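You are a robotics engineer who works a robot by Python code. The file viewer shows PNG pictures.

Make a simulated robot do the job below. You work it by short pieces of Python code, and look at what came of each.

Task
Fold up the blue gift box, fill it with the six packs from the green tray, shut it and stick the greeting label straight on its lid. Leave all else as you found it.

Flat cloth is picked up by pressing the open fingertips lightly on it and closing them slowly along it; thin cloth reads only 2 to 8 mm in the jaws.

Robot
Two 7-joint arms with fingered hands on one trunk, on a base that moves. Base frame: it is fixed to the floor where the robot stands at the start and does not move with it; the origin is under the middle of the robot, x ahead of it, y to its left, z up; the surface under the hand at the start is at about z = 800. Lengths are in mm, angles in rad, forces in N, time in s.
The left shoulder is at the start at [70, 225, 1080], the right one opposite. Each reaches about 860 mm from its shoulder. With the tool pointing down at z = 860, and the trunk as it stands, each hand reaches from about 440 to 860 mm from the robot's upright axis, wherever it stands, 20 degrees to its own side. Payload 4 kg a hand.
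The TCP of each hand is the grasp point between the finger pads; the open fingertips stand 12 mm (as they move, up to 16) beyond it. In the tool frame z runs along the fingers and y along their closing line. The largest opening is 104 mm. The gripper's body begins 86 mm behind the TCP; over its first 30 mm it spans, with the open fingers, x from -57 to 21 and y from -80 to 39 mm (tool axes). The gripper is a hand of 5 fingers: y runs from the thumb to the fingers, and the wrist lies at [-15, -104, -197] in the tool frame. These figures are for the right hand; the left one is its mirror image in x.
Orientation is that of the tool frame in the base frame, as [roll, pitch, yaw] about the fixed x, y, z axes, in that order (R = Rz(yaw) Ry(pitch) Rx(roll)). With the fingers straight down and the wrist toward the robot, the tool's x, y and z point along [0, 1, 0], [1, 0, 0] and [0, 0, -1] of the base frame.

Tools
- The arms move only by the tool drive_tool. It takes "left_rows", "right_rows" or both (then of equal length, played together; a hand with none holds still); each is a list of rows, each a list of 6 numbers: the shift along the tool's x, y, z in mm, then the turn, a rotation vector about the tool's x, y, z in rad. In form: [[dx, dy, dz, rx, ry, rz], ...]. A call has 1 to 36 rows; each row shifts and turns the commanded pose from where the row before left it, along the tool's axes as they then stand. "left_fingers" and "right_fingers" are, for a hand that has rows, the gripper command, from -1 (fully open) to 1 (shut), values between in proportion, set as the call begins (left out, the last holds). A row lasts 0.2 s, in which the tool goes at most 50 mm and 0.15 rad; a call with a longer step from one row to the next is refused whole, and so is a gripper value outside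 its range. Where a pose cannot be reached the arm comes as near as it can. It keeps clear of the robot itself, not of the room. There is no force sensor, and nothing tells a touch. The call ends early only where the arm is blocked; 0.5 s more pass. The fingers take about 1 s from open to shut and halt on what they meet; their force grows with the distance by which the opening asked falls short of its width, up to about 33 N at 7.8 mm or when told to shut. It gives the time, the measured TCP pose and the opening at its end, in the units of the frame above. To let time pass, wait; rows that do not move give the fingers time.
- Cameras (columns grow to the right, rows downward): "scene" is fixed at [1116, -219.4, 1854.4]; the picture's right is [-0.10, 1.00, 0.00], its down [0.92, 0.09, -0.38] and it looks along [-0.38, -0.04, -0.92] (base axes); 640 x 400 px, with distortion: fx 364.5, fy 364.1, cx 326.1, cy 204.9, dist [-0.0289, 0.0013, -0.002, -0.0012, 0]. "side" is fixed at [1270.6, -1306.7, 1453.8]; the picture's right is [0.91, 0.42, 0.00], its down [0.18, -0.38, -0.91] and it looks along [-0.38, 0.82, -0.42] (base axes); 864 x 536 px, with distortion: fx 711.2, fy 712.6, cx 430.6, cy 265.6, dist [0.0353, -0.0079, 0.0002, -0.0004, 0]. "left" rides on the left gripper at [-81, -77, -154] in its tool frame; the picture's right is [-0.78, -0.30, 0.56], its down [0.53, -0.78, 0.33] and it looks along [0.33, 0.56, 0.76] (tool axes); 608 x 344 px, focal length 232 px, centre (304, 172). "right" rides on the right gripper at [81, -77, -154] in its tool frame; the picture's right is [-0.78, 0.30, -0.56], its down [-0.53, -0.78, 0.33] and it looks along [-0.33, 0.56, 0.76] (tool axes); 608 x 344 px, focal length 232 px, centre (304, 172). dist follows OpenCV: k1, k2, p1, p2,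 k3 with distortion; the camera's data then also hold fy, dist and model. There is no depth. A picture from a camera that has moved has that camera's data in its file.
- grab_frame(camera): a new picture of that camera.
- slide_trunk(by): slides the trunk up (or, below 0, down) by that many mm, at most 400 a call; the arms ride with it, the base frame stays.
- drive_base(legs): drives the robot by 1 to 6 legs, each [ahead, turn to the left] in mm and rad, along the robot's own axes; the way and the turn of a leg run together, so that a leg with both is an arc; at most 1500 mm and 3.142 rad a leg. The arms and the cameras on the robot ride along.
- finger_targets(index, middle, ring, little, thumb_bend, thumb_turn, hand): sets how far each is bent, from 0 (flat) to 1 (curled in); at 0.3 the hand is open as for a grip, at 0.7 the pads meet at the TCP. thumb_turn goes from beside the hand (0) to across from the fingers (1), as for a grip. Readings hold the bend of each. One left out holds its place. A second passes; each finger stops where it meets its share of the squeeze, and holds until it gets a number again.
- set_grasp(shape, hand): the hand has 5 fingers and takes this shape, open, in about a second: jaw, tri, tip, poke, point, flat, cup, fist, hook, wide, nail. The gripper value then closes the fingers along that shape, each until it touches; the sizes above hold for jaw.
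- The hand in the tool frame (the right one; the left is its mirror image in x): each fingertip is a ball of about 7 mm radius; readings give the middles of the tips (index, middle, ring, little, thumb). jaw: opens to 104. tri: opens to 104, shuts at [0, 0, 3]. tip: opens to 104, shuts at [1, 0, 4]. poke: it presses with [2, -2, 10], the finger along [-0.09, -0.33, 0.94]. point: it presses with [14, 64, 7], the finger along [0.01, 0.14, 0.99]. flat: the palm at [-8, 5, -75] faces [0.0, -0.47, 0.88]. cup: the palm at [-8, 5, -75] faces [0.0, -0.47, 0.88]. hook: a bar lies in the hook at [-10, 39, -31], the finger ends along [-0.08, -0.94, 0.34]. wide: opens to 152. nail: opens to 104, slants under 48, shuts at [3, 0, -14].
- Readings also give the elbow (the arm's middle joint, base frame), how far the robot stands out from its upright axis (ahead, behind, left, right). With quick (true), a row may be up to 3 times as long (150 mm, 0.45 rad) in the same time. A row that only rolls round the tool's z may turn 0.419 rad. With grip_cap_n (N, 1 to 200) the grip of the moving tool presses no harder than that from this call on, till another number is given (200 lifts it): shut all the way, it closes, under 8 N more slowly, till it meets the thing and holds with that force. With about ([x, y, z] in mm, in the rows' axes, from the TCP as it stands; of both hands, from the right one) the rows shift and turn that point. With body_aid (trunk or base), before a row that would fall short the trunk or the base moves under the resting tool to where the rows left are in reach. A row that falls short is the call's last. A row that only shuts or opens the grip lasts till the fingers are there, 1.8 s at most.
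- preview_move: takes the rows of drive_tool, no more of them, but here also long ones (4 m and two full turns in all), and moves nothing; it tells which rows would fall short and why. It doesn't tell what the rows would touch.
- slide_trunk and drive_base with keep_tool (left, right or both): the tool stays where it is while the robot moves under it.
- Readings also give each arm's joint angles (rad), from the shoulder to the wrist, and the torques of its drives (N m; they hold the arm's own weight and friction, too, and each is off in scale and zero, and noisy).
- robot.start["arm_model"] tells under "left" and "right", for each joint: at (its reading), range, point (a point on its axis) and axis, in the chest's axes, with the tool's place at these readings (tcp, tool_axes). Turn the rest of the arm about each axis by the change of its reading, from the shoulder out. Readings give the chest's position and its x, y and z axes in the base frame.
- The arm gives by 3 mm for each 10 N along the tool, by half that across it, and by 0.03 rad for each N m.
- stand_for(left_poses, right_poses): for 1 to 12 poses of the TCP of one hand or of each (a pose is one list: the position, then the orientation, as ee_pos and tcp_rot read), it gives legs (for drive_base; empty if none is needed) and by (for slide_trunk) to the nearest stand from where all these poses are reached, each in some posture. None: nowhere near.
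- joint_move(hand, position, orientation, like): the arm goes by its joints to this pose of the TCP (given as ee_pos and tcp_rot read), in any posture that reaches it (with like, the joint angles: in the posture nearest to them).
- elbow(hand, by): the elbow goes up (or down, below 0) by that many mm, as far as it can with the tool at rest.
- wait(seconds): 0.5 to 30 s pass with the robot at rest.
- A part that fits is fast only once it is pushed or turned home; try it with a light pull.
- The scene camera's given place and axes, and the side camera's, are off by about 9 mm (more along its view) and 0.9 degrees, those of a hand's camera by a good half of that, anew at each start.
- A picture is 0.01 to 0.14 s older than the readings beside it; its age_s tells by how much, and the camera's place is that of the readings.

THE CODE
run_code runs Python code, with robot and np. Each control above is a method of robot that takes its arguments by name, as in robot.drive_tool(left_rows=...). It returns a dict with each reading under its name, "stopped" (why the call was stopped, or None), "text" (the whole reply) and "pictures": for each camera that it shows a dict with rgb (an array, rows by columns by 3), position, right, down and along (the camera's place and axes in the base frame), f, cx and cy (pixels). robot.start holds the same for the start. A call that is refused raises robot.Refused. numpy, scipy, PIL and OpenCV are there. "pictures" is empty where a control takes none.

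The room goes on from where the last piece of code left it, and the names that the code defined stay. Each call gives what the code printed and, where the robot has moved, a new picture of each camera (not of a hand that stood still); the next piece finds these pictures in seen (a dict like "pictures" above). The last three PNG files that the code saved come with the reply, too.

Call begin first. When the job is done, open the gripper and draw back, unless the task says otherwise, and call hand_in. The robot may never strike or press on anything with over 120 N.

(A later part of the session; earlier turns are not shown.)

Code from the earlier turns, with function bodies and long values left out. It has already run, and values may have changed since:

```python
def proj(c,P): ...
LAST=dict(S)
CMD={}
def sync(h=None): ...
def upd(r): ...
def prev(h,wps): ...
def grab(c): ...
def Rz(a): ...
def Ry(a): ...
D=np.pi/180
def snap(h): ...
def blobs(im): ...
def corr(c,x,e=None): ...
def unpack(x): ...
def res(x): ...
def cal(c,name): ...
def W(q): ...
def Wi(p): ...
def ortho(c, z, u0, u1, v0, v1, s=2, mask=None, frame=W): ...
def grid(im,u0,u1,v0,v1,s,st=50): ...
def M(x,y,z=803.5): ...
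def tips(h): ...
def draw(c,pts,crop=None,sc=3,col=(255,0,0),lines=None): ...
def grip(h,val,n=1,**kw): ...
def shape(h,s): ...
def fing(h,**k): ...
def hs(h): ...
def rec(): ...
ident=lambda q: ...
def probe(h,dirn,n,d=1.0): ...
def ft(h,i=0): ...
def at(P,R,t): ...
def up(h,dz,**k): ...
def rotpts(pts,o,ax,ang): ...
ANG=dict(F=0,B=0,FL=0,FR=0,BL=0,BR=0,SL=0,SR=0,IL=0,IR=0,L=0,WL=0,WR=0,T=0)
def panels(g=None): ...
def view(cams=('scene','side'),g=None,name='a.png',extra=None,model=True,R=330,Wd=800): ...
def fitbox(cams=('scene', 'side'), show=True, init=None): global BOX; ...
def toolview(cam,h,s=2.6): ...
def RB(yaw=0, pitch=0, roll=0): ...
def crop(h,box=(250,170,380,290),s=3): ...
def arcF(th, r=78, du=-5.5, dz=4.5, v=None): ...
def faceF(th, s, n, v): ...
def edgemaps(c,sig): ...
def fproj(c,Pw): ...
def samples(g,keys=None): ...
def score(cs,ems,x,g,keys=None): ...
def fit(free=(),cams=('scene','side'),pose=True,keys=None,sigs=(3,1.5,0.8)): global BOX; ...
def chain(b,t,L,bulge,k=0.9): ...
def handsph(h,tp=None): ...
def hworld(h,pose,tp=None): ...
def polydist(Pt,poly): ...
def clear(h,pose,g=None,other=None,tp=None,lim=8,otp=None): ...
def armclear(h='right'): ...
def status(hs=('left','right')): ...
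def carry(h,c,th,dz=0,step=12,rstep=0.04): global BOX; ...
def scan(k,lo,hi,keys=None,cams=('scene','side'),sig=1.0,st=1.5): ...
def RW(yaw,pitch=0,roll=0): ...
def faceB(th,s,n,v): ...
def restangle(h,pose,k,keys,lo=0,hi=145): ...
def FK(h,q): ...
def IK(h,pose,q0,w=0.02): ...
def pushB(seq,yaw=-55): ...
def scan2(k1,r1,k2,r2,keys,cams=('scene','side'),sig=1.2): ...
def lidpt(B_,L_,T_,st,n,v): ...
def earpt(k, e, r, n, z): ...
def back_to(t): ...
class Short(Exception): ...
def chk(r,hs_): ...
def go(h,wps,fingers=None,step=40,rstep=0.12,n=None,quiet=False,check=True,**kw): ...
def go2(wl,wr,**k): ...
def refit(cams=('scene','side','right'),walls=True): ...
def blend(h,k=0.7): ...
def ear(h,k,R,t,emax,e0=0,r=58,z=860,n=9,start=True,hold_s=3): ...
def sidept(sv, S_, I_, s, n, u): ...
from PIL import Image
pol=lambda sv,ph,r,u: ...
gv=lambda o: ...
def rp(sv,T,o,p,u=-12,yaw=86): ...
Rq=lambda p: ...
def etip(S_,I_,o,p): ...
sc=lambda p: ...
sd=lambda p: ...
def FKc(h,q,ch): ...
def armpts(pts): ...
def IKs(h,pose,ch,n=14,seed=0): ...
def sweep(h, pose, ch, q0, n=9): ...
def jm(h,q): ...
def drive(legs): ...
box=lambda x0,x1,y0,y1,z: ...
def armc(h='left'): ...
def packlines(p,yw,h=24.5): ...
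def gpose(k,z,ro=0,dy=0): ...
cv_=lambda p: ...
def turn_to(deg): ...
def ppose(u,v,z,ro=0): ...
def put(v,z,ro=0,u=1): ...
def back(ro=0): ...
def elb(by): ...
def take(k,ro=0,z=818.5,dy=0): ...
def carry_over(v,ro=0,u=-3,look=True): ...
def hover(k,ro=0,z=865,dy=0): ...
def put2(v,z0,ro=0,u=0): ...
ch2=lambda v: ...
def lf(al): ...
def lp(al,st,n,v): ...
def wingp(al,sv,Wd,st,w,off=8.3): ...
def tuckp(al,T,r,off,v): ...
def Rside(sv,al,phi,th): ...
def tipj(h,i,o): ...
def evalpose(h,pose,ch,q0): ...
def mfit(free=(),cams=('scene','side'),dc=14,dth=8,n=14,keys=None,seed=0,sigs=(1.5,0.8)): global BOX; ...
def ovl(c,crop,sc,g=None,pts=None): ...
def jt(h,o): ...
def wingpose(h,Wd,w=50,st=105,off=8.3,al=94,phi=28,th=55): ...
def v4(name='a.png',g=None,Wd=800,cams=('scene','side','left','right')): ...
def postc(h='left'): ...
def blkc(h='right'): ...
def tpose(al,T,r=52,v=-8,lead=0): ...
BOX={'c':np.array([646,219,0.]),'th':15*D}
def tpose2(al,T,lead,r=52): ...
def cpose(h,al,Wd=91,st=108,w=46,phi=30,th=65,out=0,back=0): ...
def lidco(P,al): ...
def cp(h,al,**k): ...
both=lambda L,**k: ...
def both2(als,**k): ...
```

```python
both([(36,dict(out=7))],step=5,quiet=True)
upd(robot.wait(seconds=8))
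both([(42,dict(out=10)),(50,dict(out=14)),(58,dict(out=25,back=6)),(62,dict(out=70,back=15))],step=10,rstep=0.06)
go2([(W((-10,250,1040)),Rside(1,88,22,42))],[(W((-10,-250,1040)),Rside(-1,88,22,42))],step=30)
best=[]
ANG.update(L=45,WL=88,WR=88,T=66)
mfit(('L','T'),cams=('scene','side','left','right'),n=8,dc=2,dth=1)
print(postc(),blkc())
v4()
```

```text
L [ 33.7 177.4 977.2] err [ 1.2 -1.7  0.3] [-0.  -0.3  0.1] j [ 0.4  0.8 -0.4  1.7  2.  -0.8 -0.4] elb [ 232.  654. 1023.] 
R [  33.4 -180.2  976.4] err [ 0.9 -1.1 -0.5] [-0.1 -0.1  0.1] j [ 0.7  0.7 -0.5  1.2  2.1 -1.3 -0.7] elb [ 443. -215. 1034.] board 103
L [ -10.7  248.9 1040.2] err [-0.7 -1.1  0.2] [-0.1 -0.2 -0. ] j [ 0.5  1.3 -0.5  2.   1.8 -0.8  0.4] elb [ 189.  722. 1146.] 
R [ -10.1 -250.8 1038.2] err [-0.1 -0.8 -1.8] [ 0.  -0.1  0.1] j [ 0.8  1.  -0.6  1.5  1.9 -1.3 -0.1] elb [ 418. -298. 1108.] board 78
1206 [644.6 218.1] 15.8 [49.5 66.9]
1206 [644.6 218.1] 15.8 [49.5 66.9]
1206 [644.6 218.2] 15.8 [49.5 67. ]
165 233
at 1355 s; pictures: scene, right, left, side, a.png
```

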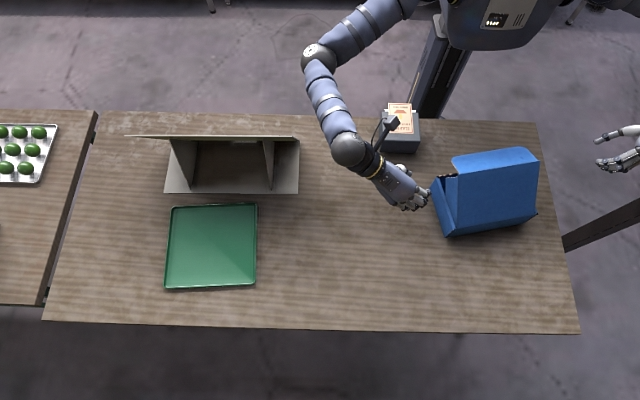

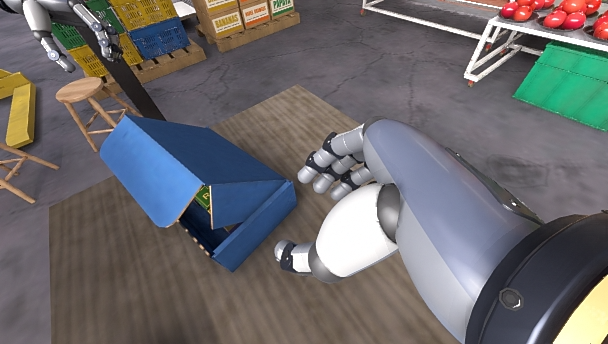

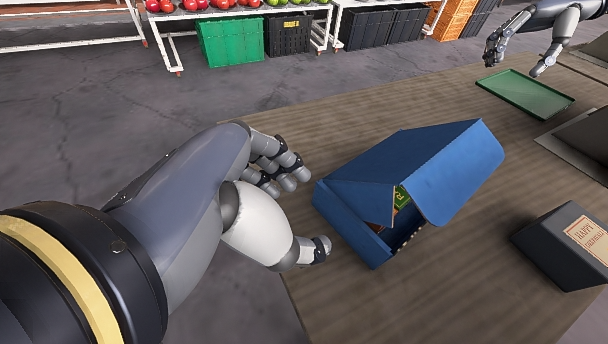

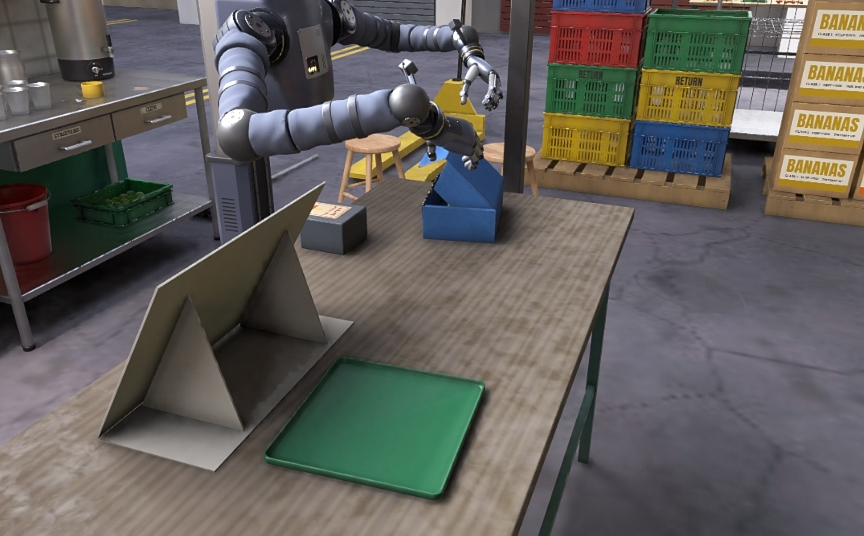

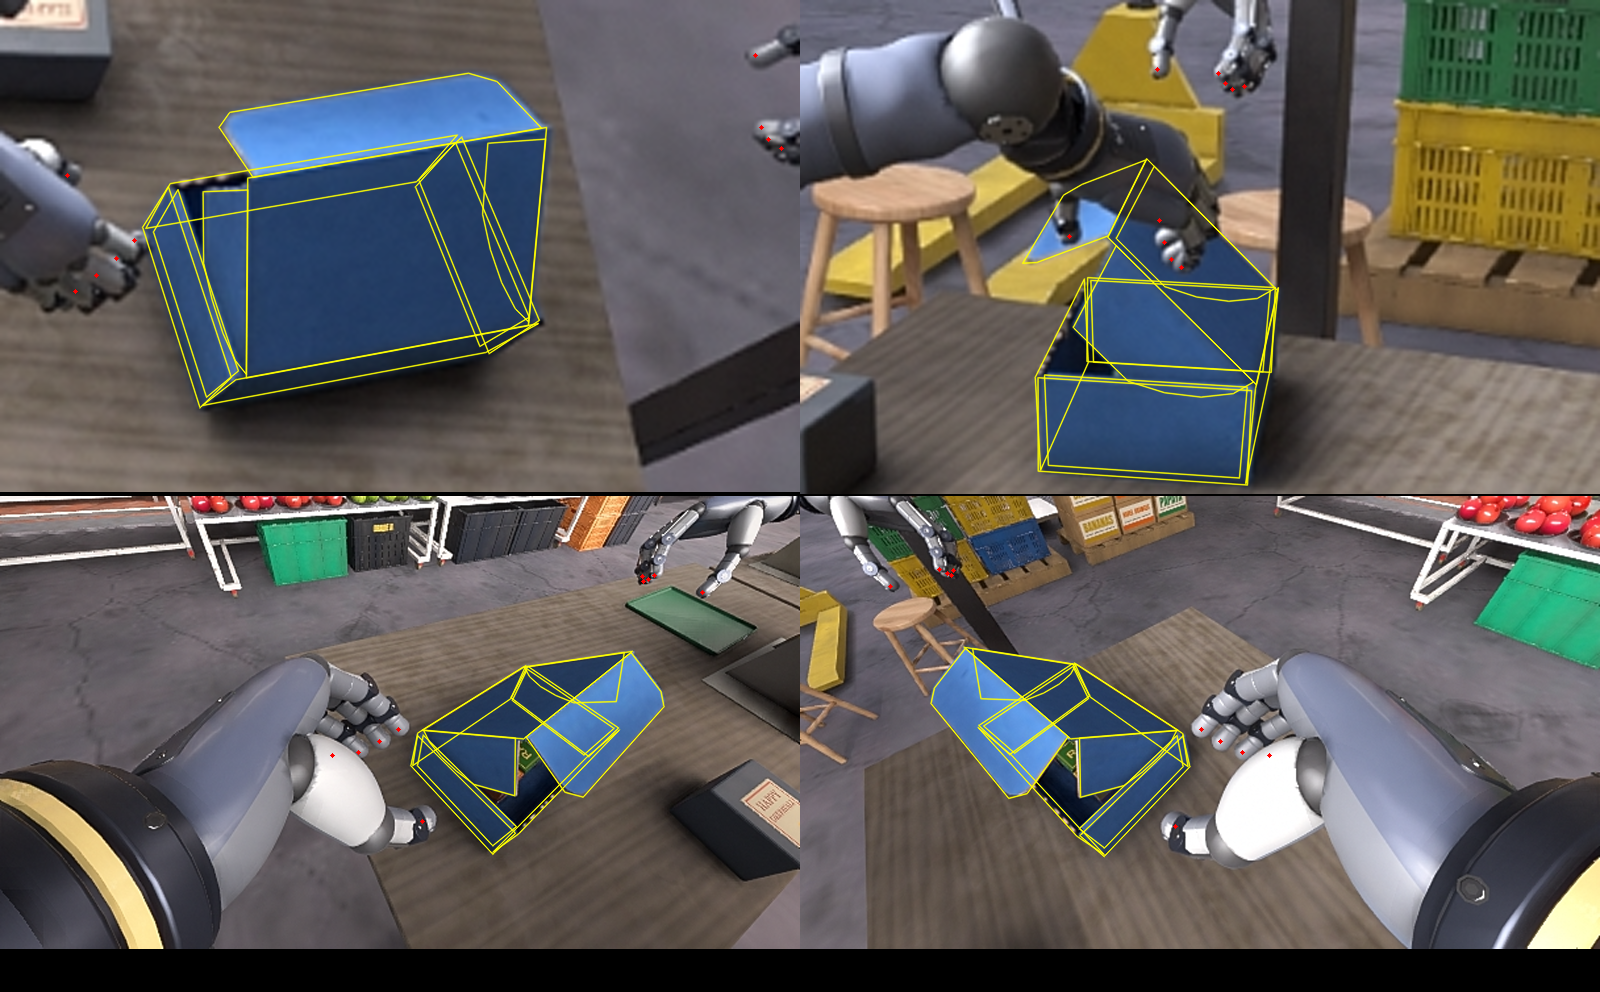

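```python
LL=160.
def rpress(al,st=70,off=8.3,v=-10,yaw=80,roll=-8):
    R=RB(yaw,0,roll);t=(tipj('right',0,104)+tipj('right',4,104))/2
    return at(W(lp(al,st,-off,v)),R,t)
def lpush(al,T,pitch,r=42,off=8.3,v=0):
    return at(W(tuckp(al,T,r,-off,v-6)),RB(0,pitch),np.array([-6,7,4.]))
SEQ=[(43.5,67,18),(40,74,22),(38,84,28),(36,94,35),(34,102,42),(32,106,45),(27,106,47),(22,106,48),(19,104,48)]
ch=(*LAST['chest position'],LAST['robot x, y, heading'][2]/D)
ql=np.array([1.0,0.7,-0.9,2.2,0.3,-1.4,1.0]);qr=np.array([1.1,0.6,-0.9,1.3,1.6,-1.2,-0.3])
for yaw,roll in ((80,-8),(88,-8),(88,8)):
    ps=rpress(40,yaw=yaw,roll=roll);print(yaw,roll,lidco(ps[0]+jt('right',104)@ps[1].T,40).round(1).tolist(),Wi(ps[0]+ps[1]@np.array([-15,-104,-197])).round())
for al,T,pt in SEQ:
    g={'L':93-al,'T':T};a=lpush(al,T,pt);b=rpress(al,yaw=88)
    ql,tl,el=evalpose('left',a,ch,ql);qr,tr,er=evalpose('right',b,ch,qr)
    print(al,T,'L',Wi(a[0]).round(),tl[:3],ql.round(1),el,clear('left',a,g=g,tp=jt('left',1),other=b,otp=jt('right',104),lim=5))
    print('     R',tr[:3],qr.round(1),er,clear('right',b,g=g,tp=jt('right',104),lim=5))
```

```text
80 -8 [[63.8, -12.3, 48.6], [52.6, -24.8, 45.7], [44.4, -40.0, 42.9], [45.6, -61.0, 40.6], [76.2, -4.3, -68.6]] [   9. -111. 1134.]
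88 -8 [[70.1, -7.1, 49.1], [58.7, -19.7, 48.5], [50.3, -35.0, 47.9], [51.4, -56.2, 47.5], [69.9, -9.5, -69.1]] [  24. -114. 1134.]
88 8 [[70.7, -7.6, 49.1], [56.3, -16.6, 48.5], [44.0, -29.0, 47.9], [39.2, -49.7, 47.3], [69.3, -9.0, -69.1]] [  79. -116. 1129.]
43.5 67 L [-80.  -0. 985.] e0  [ 0.5 -0.1 -1.1  2.1 -0.6 -2.   0.9] [327. 387. 936.] {'T:m3': -1, 'T:i3': -1, 'T:t3': 2, 'T:r3': 3, 'hands palm-cam': 43}
     R e0  [ 1.1  0.5 -1.1  1.5  1.5 -1.2 -0.9] [ 522. -134. 1090.] {'L:i3': -1, 'L:t3': 1}
40 74 L [-84.   0. 969.] e0  [ 0.4 -0.  -1.1  2.1 -0.6 -1.9  1. ] [315. 401. 930.] {'T:m3': -1, 'T:i3': -1, 'T:r3': 3, 'T:t3': 3, 'hands palm-cam': 47}
     R e0  [ 1.1  0.5 -1.1  1.5  1.5 -1.2 -0.9] [ 520. -136. 1089.] {'L:i3': -1, 'L:t3': 1}
38 84 L [-84.   0. 956.] e0  [ 0.4  0.  -1.2  2.1 -0.7 -1.8  1. ] [306. 417. 926.] {'T:i3': -1, 'T:m3': -1, 'T:r3': 3, 'T:t3': 5, 'hands palm-cam': 53}
     R e0  [ 1.1  0.5 -1.1  1.5  1.5 -1.2 -0.9] [ 519. -137. 1088.] {'L:i3': -1, 'L:t3': 1}
36 94 L [-81.  -0. 944.] e0  [ 0.4  0.1 -1.3  2.1 -0.9 -1.8  1.1] [299. 433. 924.] {'T:m3': -1, 'T:i3': -1, 'T:r3': 3, 'T:m2': 4, 'hands palm-cam': 61}
     R e0  [ 1.1  0.5 -1.1  1.5  1.5 -1.2 -0.9] [ 519. -138. 1086.] {'L:i3': -1, 'L:t3': 1}
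34 102 L [-78.   0. 934.] e0  [ 0.4  0.1 -1.4  2.  -1.  -1.7  1.2] [295. 445. 924.] {'T:m3': -1, 'T:i3': -1, 'T:r3': 2, 'T:m2': 3, 'T:r2': 4, 'hands palm-cam': 69}
     R e0  [ 1.1  0.5 -1.1  1.5  1.5 -1.2 -0.9] [ 518. -139. 1085.] {'L:i3': -1, 'L:t3': 1}
32 106 L [-77.  -0. 927.] e0  [ 0.4  0.2 -1.4  2.  -1.  -1.7  1.3] [293. 449. 924.] {'T:i3': -1, 'T:m3': -1, 'T:r3': 2, 'T:m2': 2, 'T:r2': 3, 'T:i2': 5, 'hands r1-palm': 72}
     R e0  [ 1.   0.5 -1.1  1.5  1.5 -1.2 -0.9] [ 517. -140. 1084.] {'L:i3': -1, 'L:t3': 1}
27 106 L [-81.   0. 913.] e0  [ 0.4  0.2 -1.4  1.9 -1.1 -1.7  1.4] [288. 451. 922.] {'T:m3': -1, 'T:i3': -1, 'T:m2': 1, 'T:r2': 2, 'T:r3': 2, 'T:i2': 4, 'hands l1-palm': 76}
     R e0  [ 1.   0.5 -1.1  1.5  1.5 -1.2 -0.9] [ 515. -142. 1082.] {'L:i3': -1, 'L:t3': 1}
22 106 L [-83.  -0. 899.] e0  [ 0.4  0.2 -1.5  1.9 -1.1 -1.7  1.4] [283. 452. 921.] {'F:t3': 2, 'T:m3': -1, 'T:i3': -1, 'T:m2': 0, 'T:r3': 1, 'T:r2': 1, 'T:i2': 2, 'T:l2': 4, 'T:l3': 4, 'hands l2-i1': 78}
     R e0  [ 1.   0.5 -1.1  1.5  1.5 -1.2 -0.9] [ 513. -144. 1079.] {'L:i3': -1, 'L:t3': 1}
19 104 L [-85.  -0. 890.] e0  [ 0.4  0.2 -1.5  1.8 -1.1 -1.7  1.4] [281. 452. 920.] {'F:t3': -5, 'T:m3': -1, 'T:i3': -1, 'T:m2': 0, 'T:r3': 0, 'T:r2': 0, 'T:i2': 2, 'T:l2': 4, 'T:l3': 4, 'hands l2-i1': 80}
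     R e0  [ 1.   0.5 -1.1  1.5  1.5 -1.2 -0.9] [ 511. -145. 1077.] {'L:i3': -1, 'L:t3': 1}
at 1355 s; pictures: none, as the robot has not moved
```

```python
go2([(W((0,250,1090)),Rside(1,88,22,38))],[(W((10,-200,1090)),Rside(-1,88,30,32))],step=30)
drive([[-60,0]])
a=rpress(43.5,yaw=88);R1=(a[0]+(0,0,70),a[1])
go('right',[(W((20,-120,1080)),RB(60,0,10)),R1],fingers=-1,step=30)
SEQ=[(43.5,67,28),(40,74,31),(38,84,35),(36,94,40),(34,102,45),(32,106,48),(27,106,50),(22,106,50)]
L0=lpush(43.5,67,28,off=45)
wl=[(W((-70,170,1070)),RB(-25,18,-12)),(W((-100,60,1040)),RB(-8,26,-3)),L0]
prev('left',wl+[lpush(*s) for s in SEQ])
print(clear('left',L0,tp=jt('left',1),other=R1,otp=jt('right',104)))
for w in wl: print(clear('left',w,tp=jt('left',1),other=R1,otp=jt('right',104),lim=20))
```

```text
L [  -0.6  248.2 1088.1] err [-0.6 -1.8 -1.9] [-0.3  0.1  0. ] j [ 0.7  1.3 -0.5  2.   1.7 -1.   0.5] elb [ 209.  721. 1151.] 
R [  12.1 -202.2 1087.4] err [ 2.1 -2.2 -2.6] [-0.2 -0.1  0.2] j [ 1.   0.9 -0.7  1.5  1.8 -1.4  0. ] elb [ 461. -262. 1128.] board 120
[77.6, 161.3, 0.145] None
R [  46.3  -11.2 1008.1] err [ 3.3 -1.1 -2. ] [ 0.   0.3 -0. ] j [ 1.2  0.3 -0.9  1.2  1.5 -1.4 -1. ] elb [ 486.  -94. 1126.] board 233
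every row is in reach
left fingertips at the last pose, as now bent (base frame): [[590.0, 196.0, 920.0], [586.0, 212.0, 920.0], [578.0, 228.0, 922.0], [567.0, 239.0, 931.0], [548.0, 190.0, 871.0]]
{'hands palm-cam': 66}
{'hands i2-i1': 133}
{'hands m1-palm': 93}
{'hands palm-cam': 66}
at 1360 s; pictures: scene, right, left, side
```

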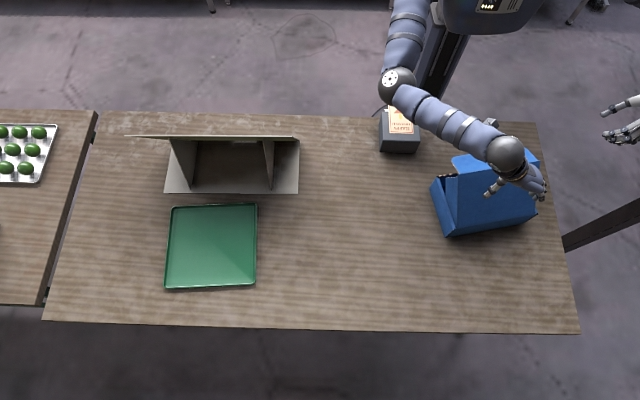

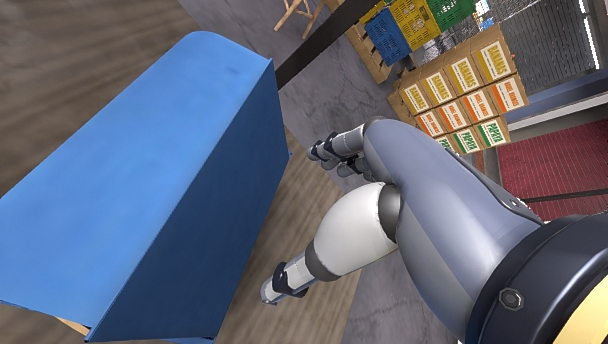

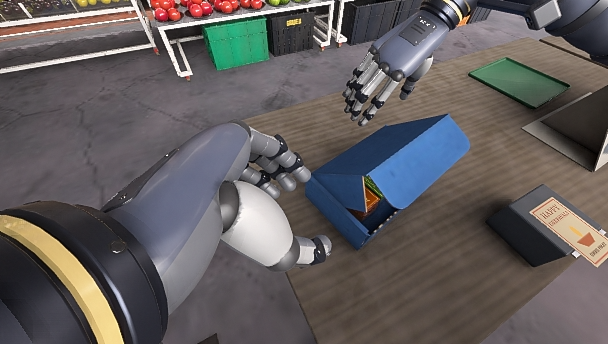

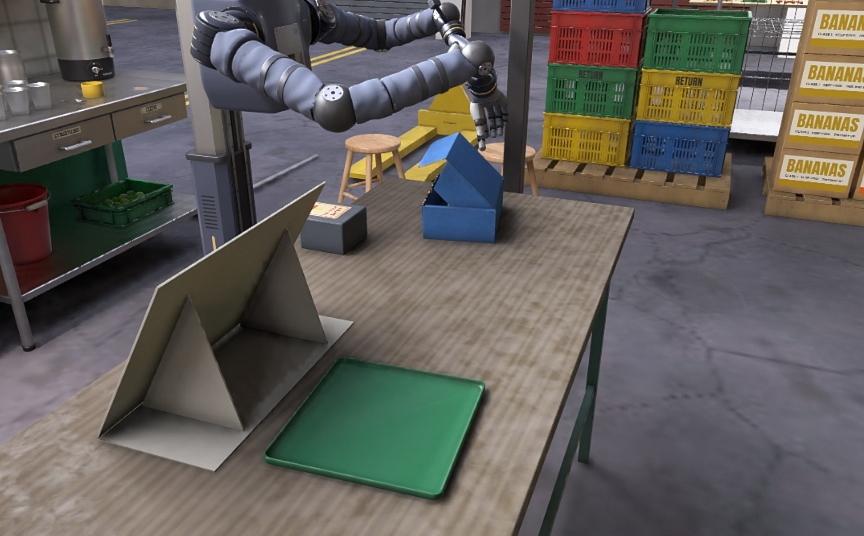

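```python
go('right',[rpress(43.5,yaw=88,off=16),rpress(43,yaw=88),rpress(39,yaw=88)],step=10)
go('left',wl,fingers=0.97,step=30)
hs('left');hs('right');print(lidco(tips('right'),40).round(1).tolist())
ANG.update(L=52,T=67)
mfit(('L','T'),cams=('scene','side','left','right'),n=4,dc=2,dth=1)
v4()
```

```text
R [ 41.2 -12.1 936.2] err [ 2.3 -2.  -0.2] [ 0.1  0.2 -0.1] j [ 1.1  0.3 -1.   1.2  1.4 -1.3 -1.1] elb [ 472.  -95. 1086.] board 230
L [ -91.9   -2.6 1017.4] err [ 3.1 -2.6  0.5] [-0.   0.3  0.1] j [ 0.9  0.1 -1.3  2.1 -0.3 -2.   1.3] elb [ 368.  440. 1018.] 
left jaw 0.1 [0.7, 0.71, 0.71, 0.71, 0.75, 1.0] [[-7.2, 3.2, 3.9], [8.5, 1.9, 3.2], [28.3, 2.8, 0.8], [41.9, 6.3, -11.4], [0.2, 0.4, -0.1]]
right jaw 104.1 [0.3, 0.3, 0.3, 0.31, 0.29, 0.97] [[5.6, 59.2, 3.2], [-10.4, 59.4, 3.1], [-29.2, 60.0, 0.7], [-42.8, 57.3, -19.6], [-0.1, -60.3, 2.0]]
[[68.5, -8.3, 47.4], [57.8, -20.2, 46.9], [47.0, -35.8, 46.7], [53.0, -59.4, 43.5], [69.0, -9.6, -72.2]]
924 [645.9 218.7] 15.6 [50.1 63.1]
924 [645.9 218.5] 15.6 [50.  63.2]
924 [645.8 218.9] 15.7 [50.1 63.1]
at 1366 s; pictures: scene, right, left, side, a.png
```

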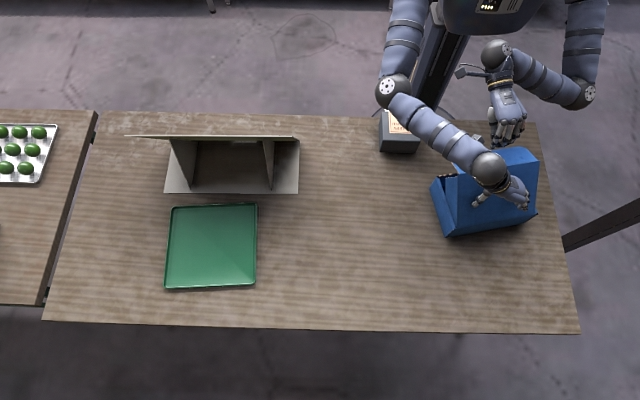

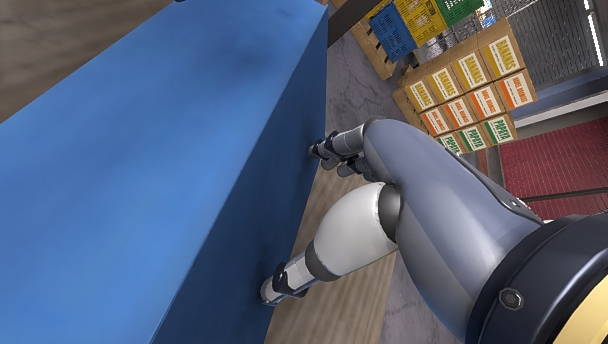

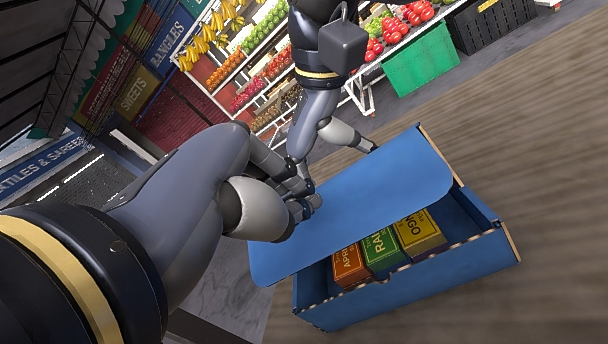

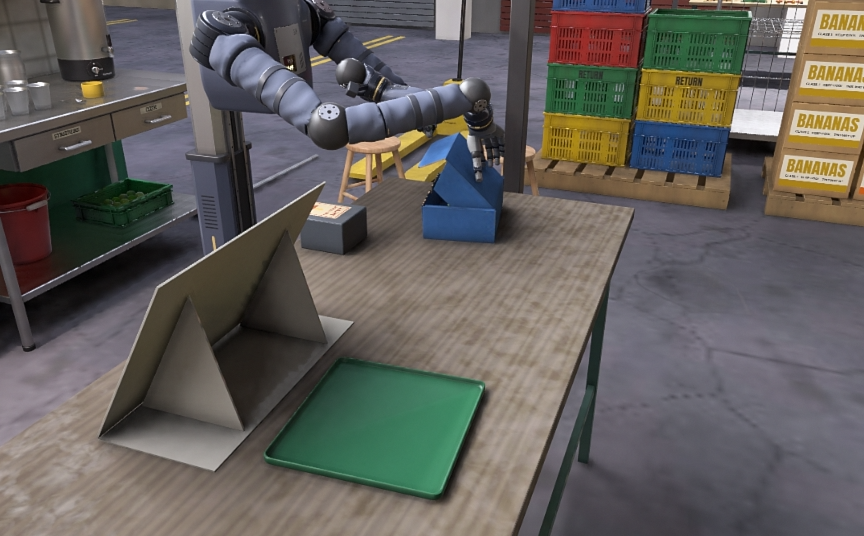

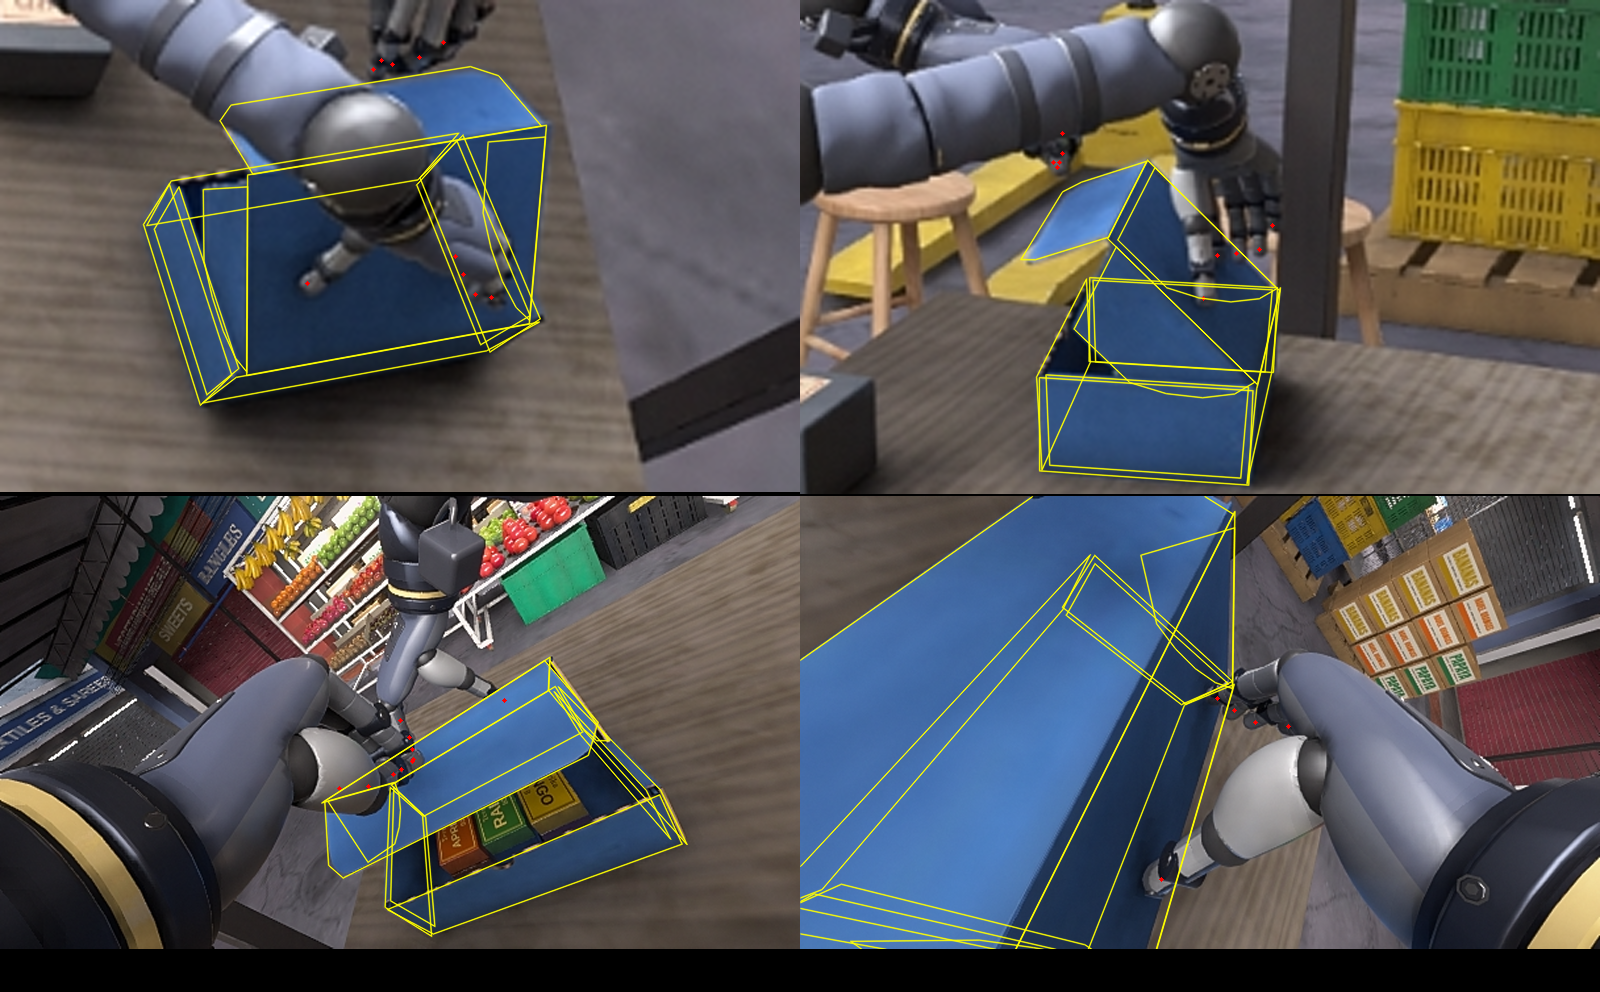

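```python
grip('left',gv(3),grip_cap_n=200);upd(robot.wait(seconds=0.6));hs('left')
sync('left')
p,R=CMD['right'];CMD['right']=(p+Rz(BOX['th'])@np.array([3.3,-1.1,-2.]),R)
def step2(S,dal=-2.5,**k):
    return go2([lpush(*s) for s in S],[rpress(s[0]+dal,yaw=88) for s in S],**{**dict(step=5,rstep=0.05),**k})
go('left',[lpush(42,67,28,off=14)],step=12)
step2([(42,69,29),(40.5,76,32),(39,84,35),(38,92,39)])
hs('left');print(lidco(tips('right'),38).round(1).tolist())
ANG.update(L=55,T=87)
mfit(('L','T'),cams=('scene','side','left'),n=6,dc=2,dth=1)
v4()
```

```text
left jaw 2.2 [0.69, 0.69, 0.68, 0.69, 0.7, 1.0] [[-6.4, 7.8, 4.4], [11.4, 9.4, 3.0], [28.1, 8.8, 0.3], [42.1, 10.4, -12.3], [0.5, -9.3, 3.1]]
L [-84.8  -0.7 984.8] err [ 0.6 -0.7  0.6] [-0.   0.3  0.3] j [ 0.8  0.1 -1.3  2.  -0.3 -1.9  1.3] elb [ 353.  452. 1004.] 
L [-81.4  -1.  951.5] err [-1.6 -1.   1.4] [-0.  -0.3 -0.1] j [ 0.8  0.2 -1.5  1.9 -0.6 -1.8  1.4] elb [337. 464. 993.] 
R [ 33.9  -9.6 932.8] err [-2.1  0.4 -0.5] [-0.   0.3  0.1] j [ 1.1  0.3 -1.   1.2  1.4 -1.3 -1.1] elb [ 472.  -97. 1088.] board 230
left jaw 2.4 [0.7, 0.69, 0.68, 0.69, 0.69, 1.0] [[-6.2, 6.7, 3.8], [11.4, 8.0, 4.3], [28.1, 8.8, 0.3], [42.1, 10.4, -12.3], [0.5, -9.3, 3.1]]
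[[73.2, -3.8, 49.6], [61.0, -14.7, 49.4], [49.6, -29.8, 49.4], [54.7, -53.7, 46.3], [72.6, -5.7, -69.8]]
797 [651.  218.4] 15.9 [56.  88.2]
797 [650.8 218.5] 16.0 [56.  88.7]
797 [650.8 218.5] 16.0 [56.  88.7]
at 1371 s; pictures: scene, right, left, side, a.png
```

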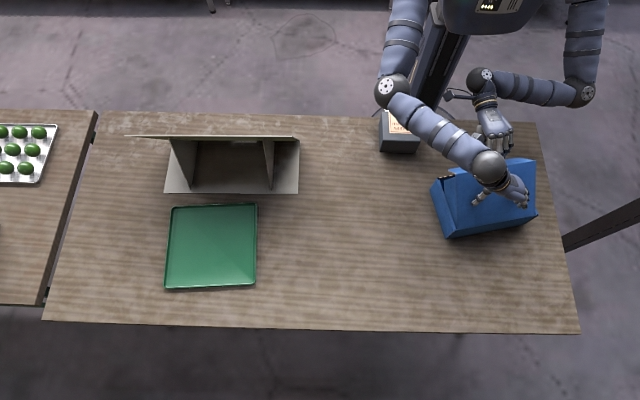

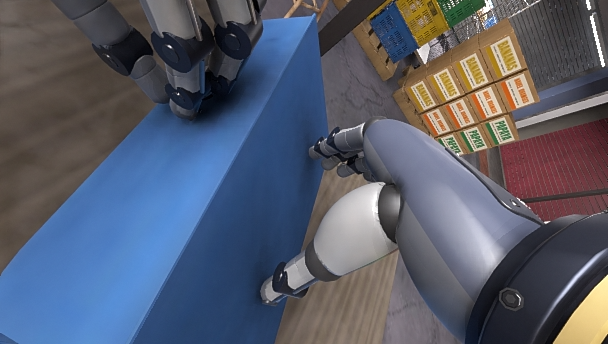

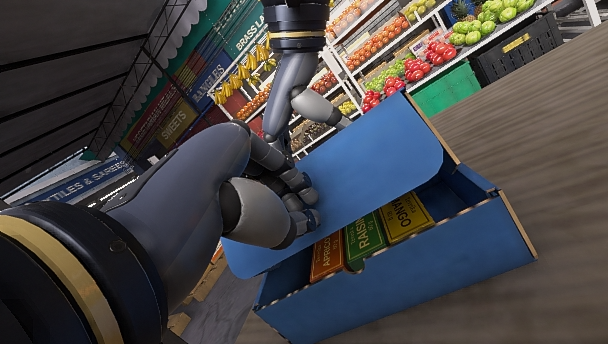

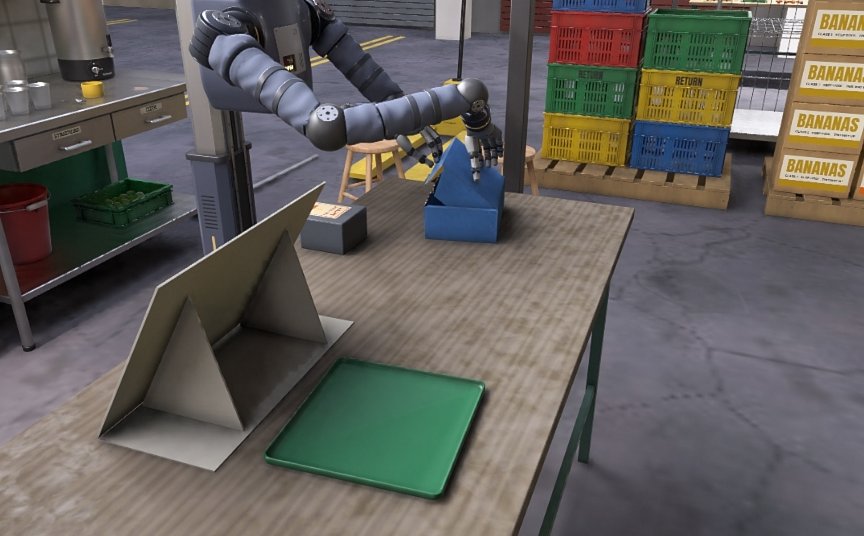

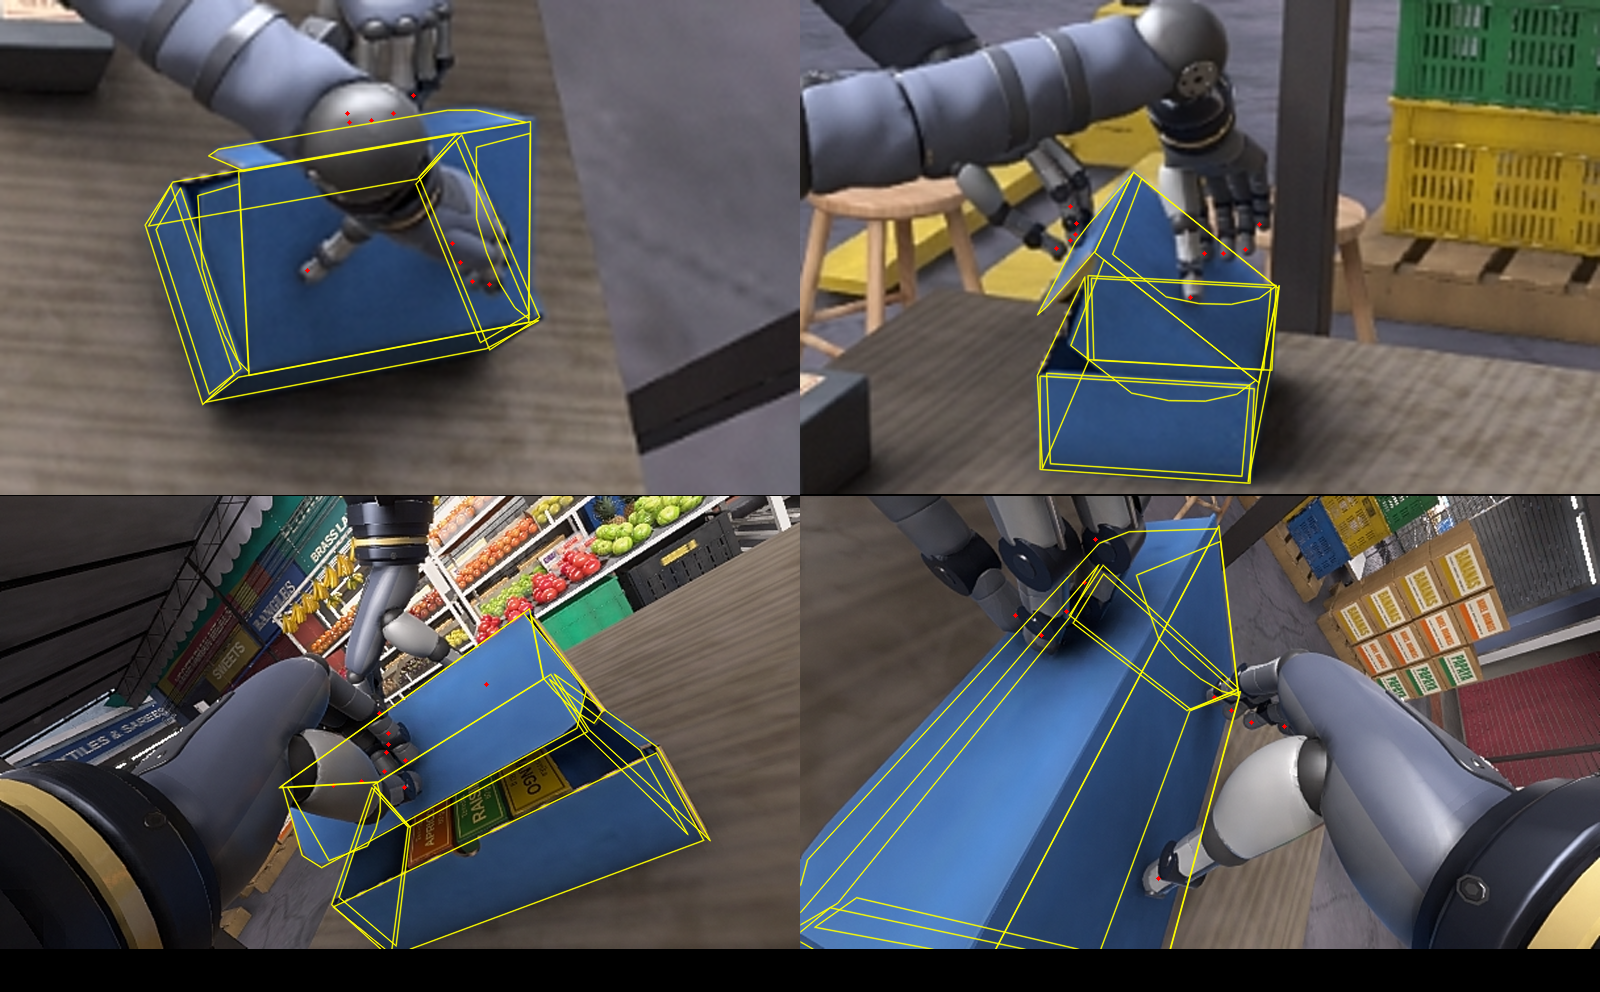

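```python
cr=cal(grab('right'),'right');cl=cal(grab('left'),'left');cs_=cal(grab('side'),'side')
g=panels();Lp=W(g['L'])
cre=np.array([Lp[2]+(Lp[3]-Lp[2])*t for t in np.linspace(0,0.9,10)]);hin=np.array([Lp[1]+(Lp[0]-Lp[1])*t for t in np.linspace(0,0.9,10)])
print(Wi(cr['position']).round(),Wi(cl['position']).round())
Image.fromarray(draw(cr,np.vstack([cre,hin]),None,2.5)).save('a.png')
u=proj(cs_,W((0,-60,900)))[0].astype(int);crop=(u[0]-70,u[1]-55,u[0]+70,u[1]+55)
Image.fromarray(np.hstack([draw(cs_,None,crop,6),ovl(cs_,crop,6)])).save('b.png')
```

```text
[ -70.  -82. 1074.] [-249.  -79. 1020.]
at 1371 s; pictures: a.png, b.png
```

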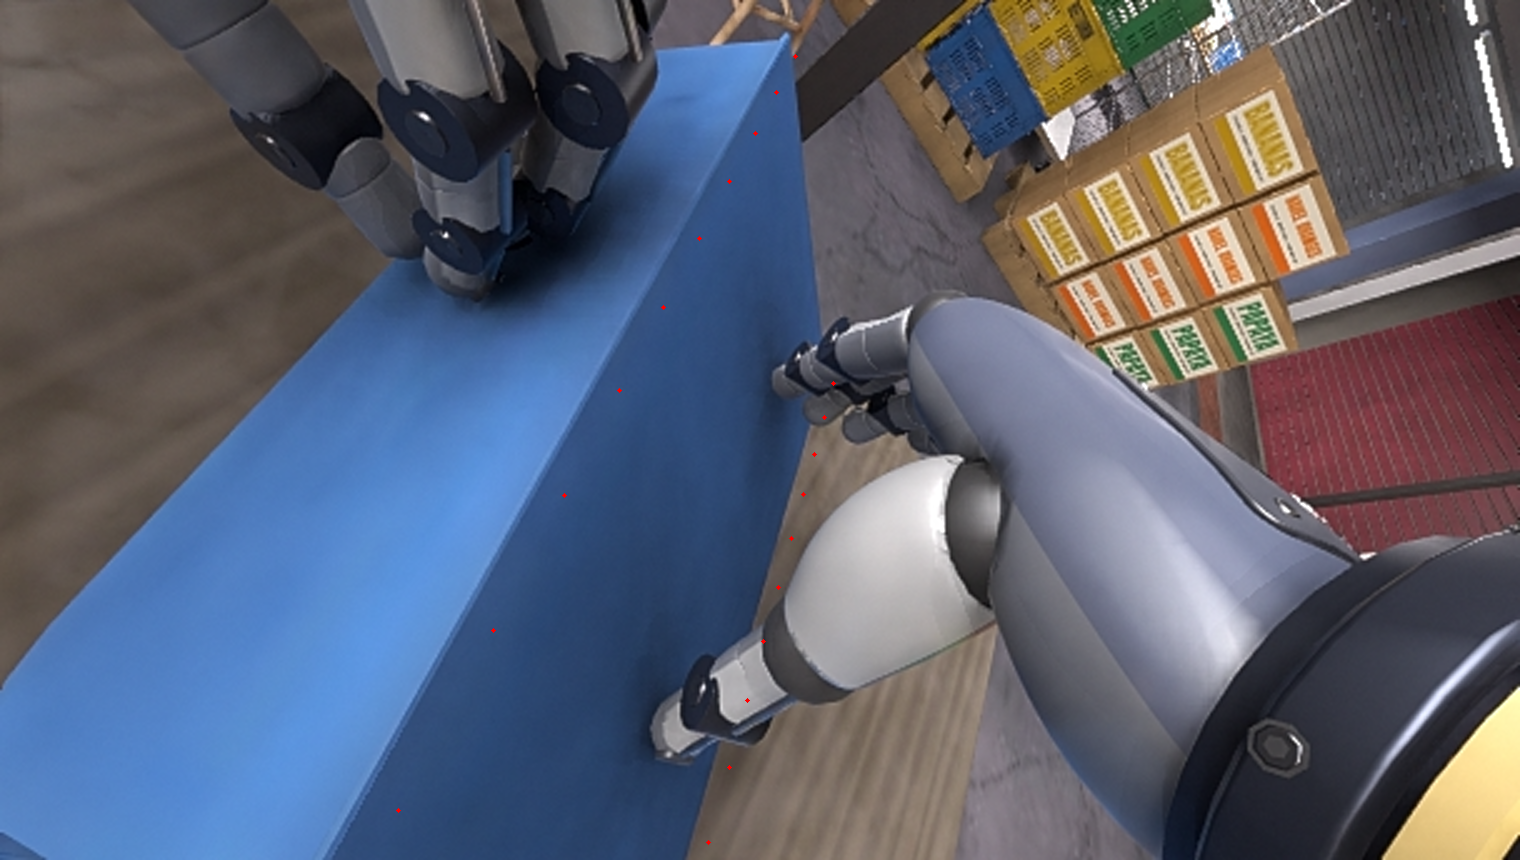

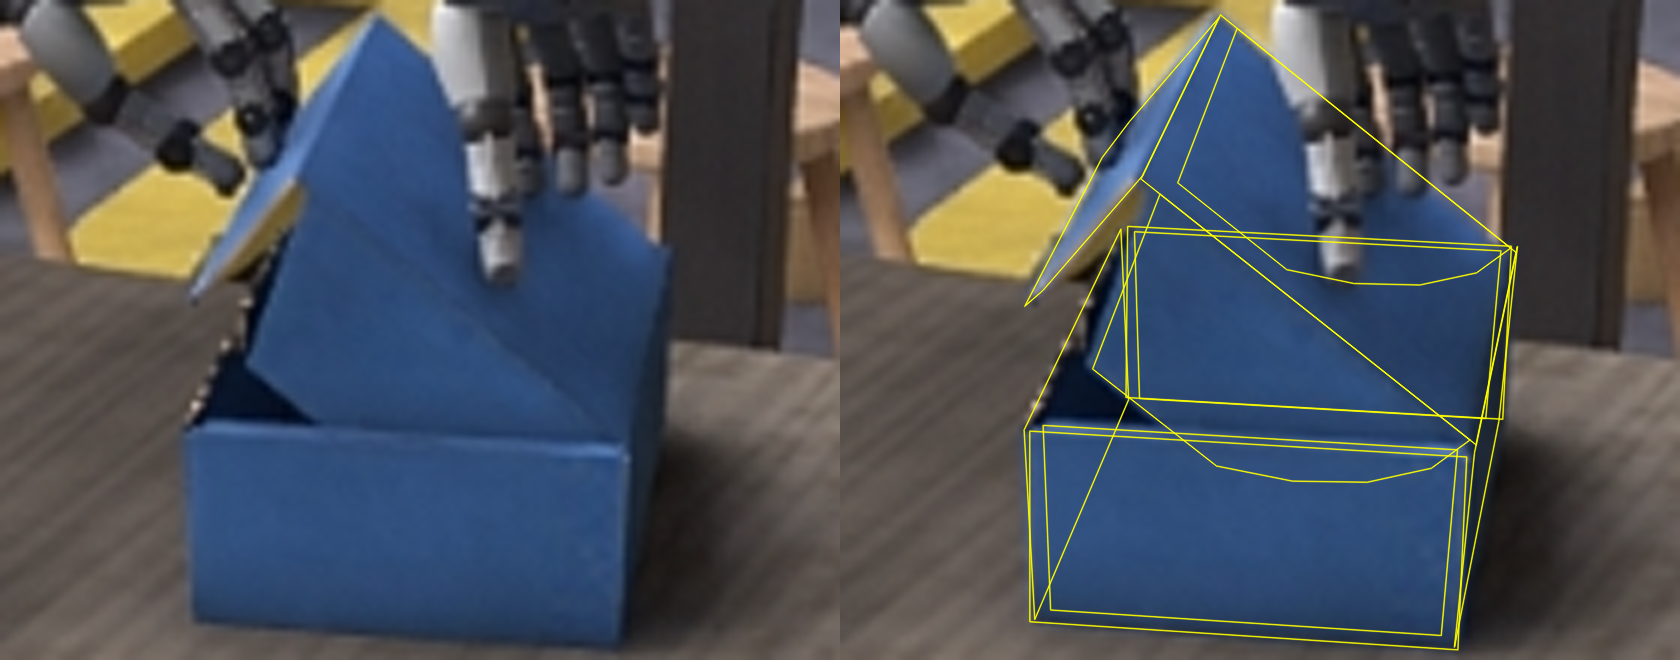

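```python
ANG['B']=89.5;ANG['L']=53.5
HG=np.array([82.5,882.])
def rdown(pose,dal):
    q=Wi(pose[0]);h_=np.array([HG[0],0,HG[1]]);c=q+np.array([0,0,-3.])-h_
    return (W(Ry(-dal*D)@c+h_+np.array([0,0,3.])),pose[1])
def tipinfo():
    al=180-ANG['B']-ANG['L'];q=Wi(tips('left'));s,n=lf(al-ANG['T']);o=lp(al,LL,0,0)
    print('al',al,'left tips r,off',np.c_[(q-o)@s,-(q-o)@n,q[:,1]].round(1).tolist())
tipinfo()
R0=CMD['right'];print(Wi(CMD['left'][0]),Wi(lpush(37,90,39)[0]))
S=[(36.5,96,41),(35,101,44),(33,105,47),(31.5,107,48)]
go2([lpush(*s) for s in S],[rdown(R0,37-s[0]) for s in S],step=4,rstep=0.05)
ANG.update(L=59,T=103)
mfit(('L','T'),cams=('scene','side','left'),n=6,dc=2,dth=1);tipinfo()
def sidezoom(name='b.png'):
    cs_=cal(grab('side'),'side');u=proj(cs_,W((0,-60,890)))[0].astype(int);crop=(u[0]-70,u[1]-50,u[0]+70,u[1]+50)
    Image.fromarray(np.hstack([draw(cs_,None,crop,6),ovl(cs_,crop,6)])).save(name)
sidezoom();v4()
```

```text
al 37.0 left tips r,off [[40.8, 10.1, -5.1], [39.6, 9.2, 12.5], [37.9, 12.8, 29.2], [33.7, 24.7, 43.3], [56.3, 14.0, 1.7]]
[-84.7   2.1 950.1] [-85.1  -0.  948.4]
L [-82.8  -0.8 925.2] err [-2.6 -0.8  0.7] [ 0.2  0.1 -0.2] j [ 0.7  0.2 -1.6  1.8 -0.8 -1.8  1.5] elb [320. 458. 976.] 
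R [ 25.5  -9.4 928.3] err [-1.1 -0.7  0.2] [0.1 0.3 0.1] j [ 1.1  0.3 -1.   1.2  1.4 -1.3 -1.1] elb [ 470.  -99. 1084.] board 227
909 [655.4 219.9] 16.7 [ 59.9 104. ]
909 [655.4 219.9] 16.7 [ 60. 104.]
909 [655.4 220.1] 16.7 [ 60.  103.6]
al 30.6 left tips r,off [[39.5, 12.7, -5.9], [40.4, 12.4, 11.5], [37.8, 15.4, 28.2], [30.8, 25.9, 42.3], [55.6, 21.1, 0.8]]
at 1374 s; pictures: scene, right, left, side, b.png, a.png
```

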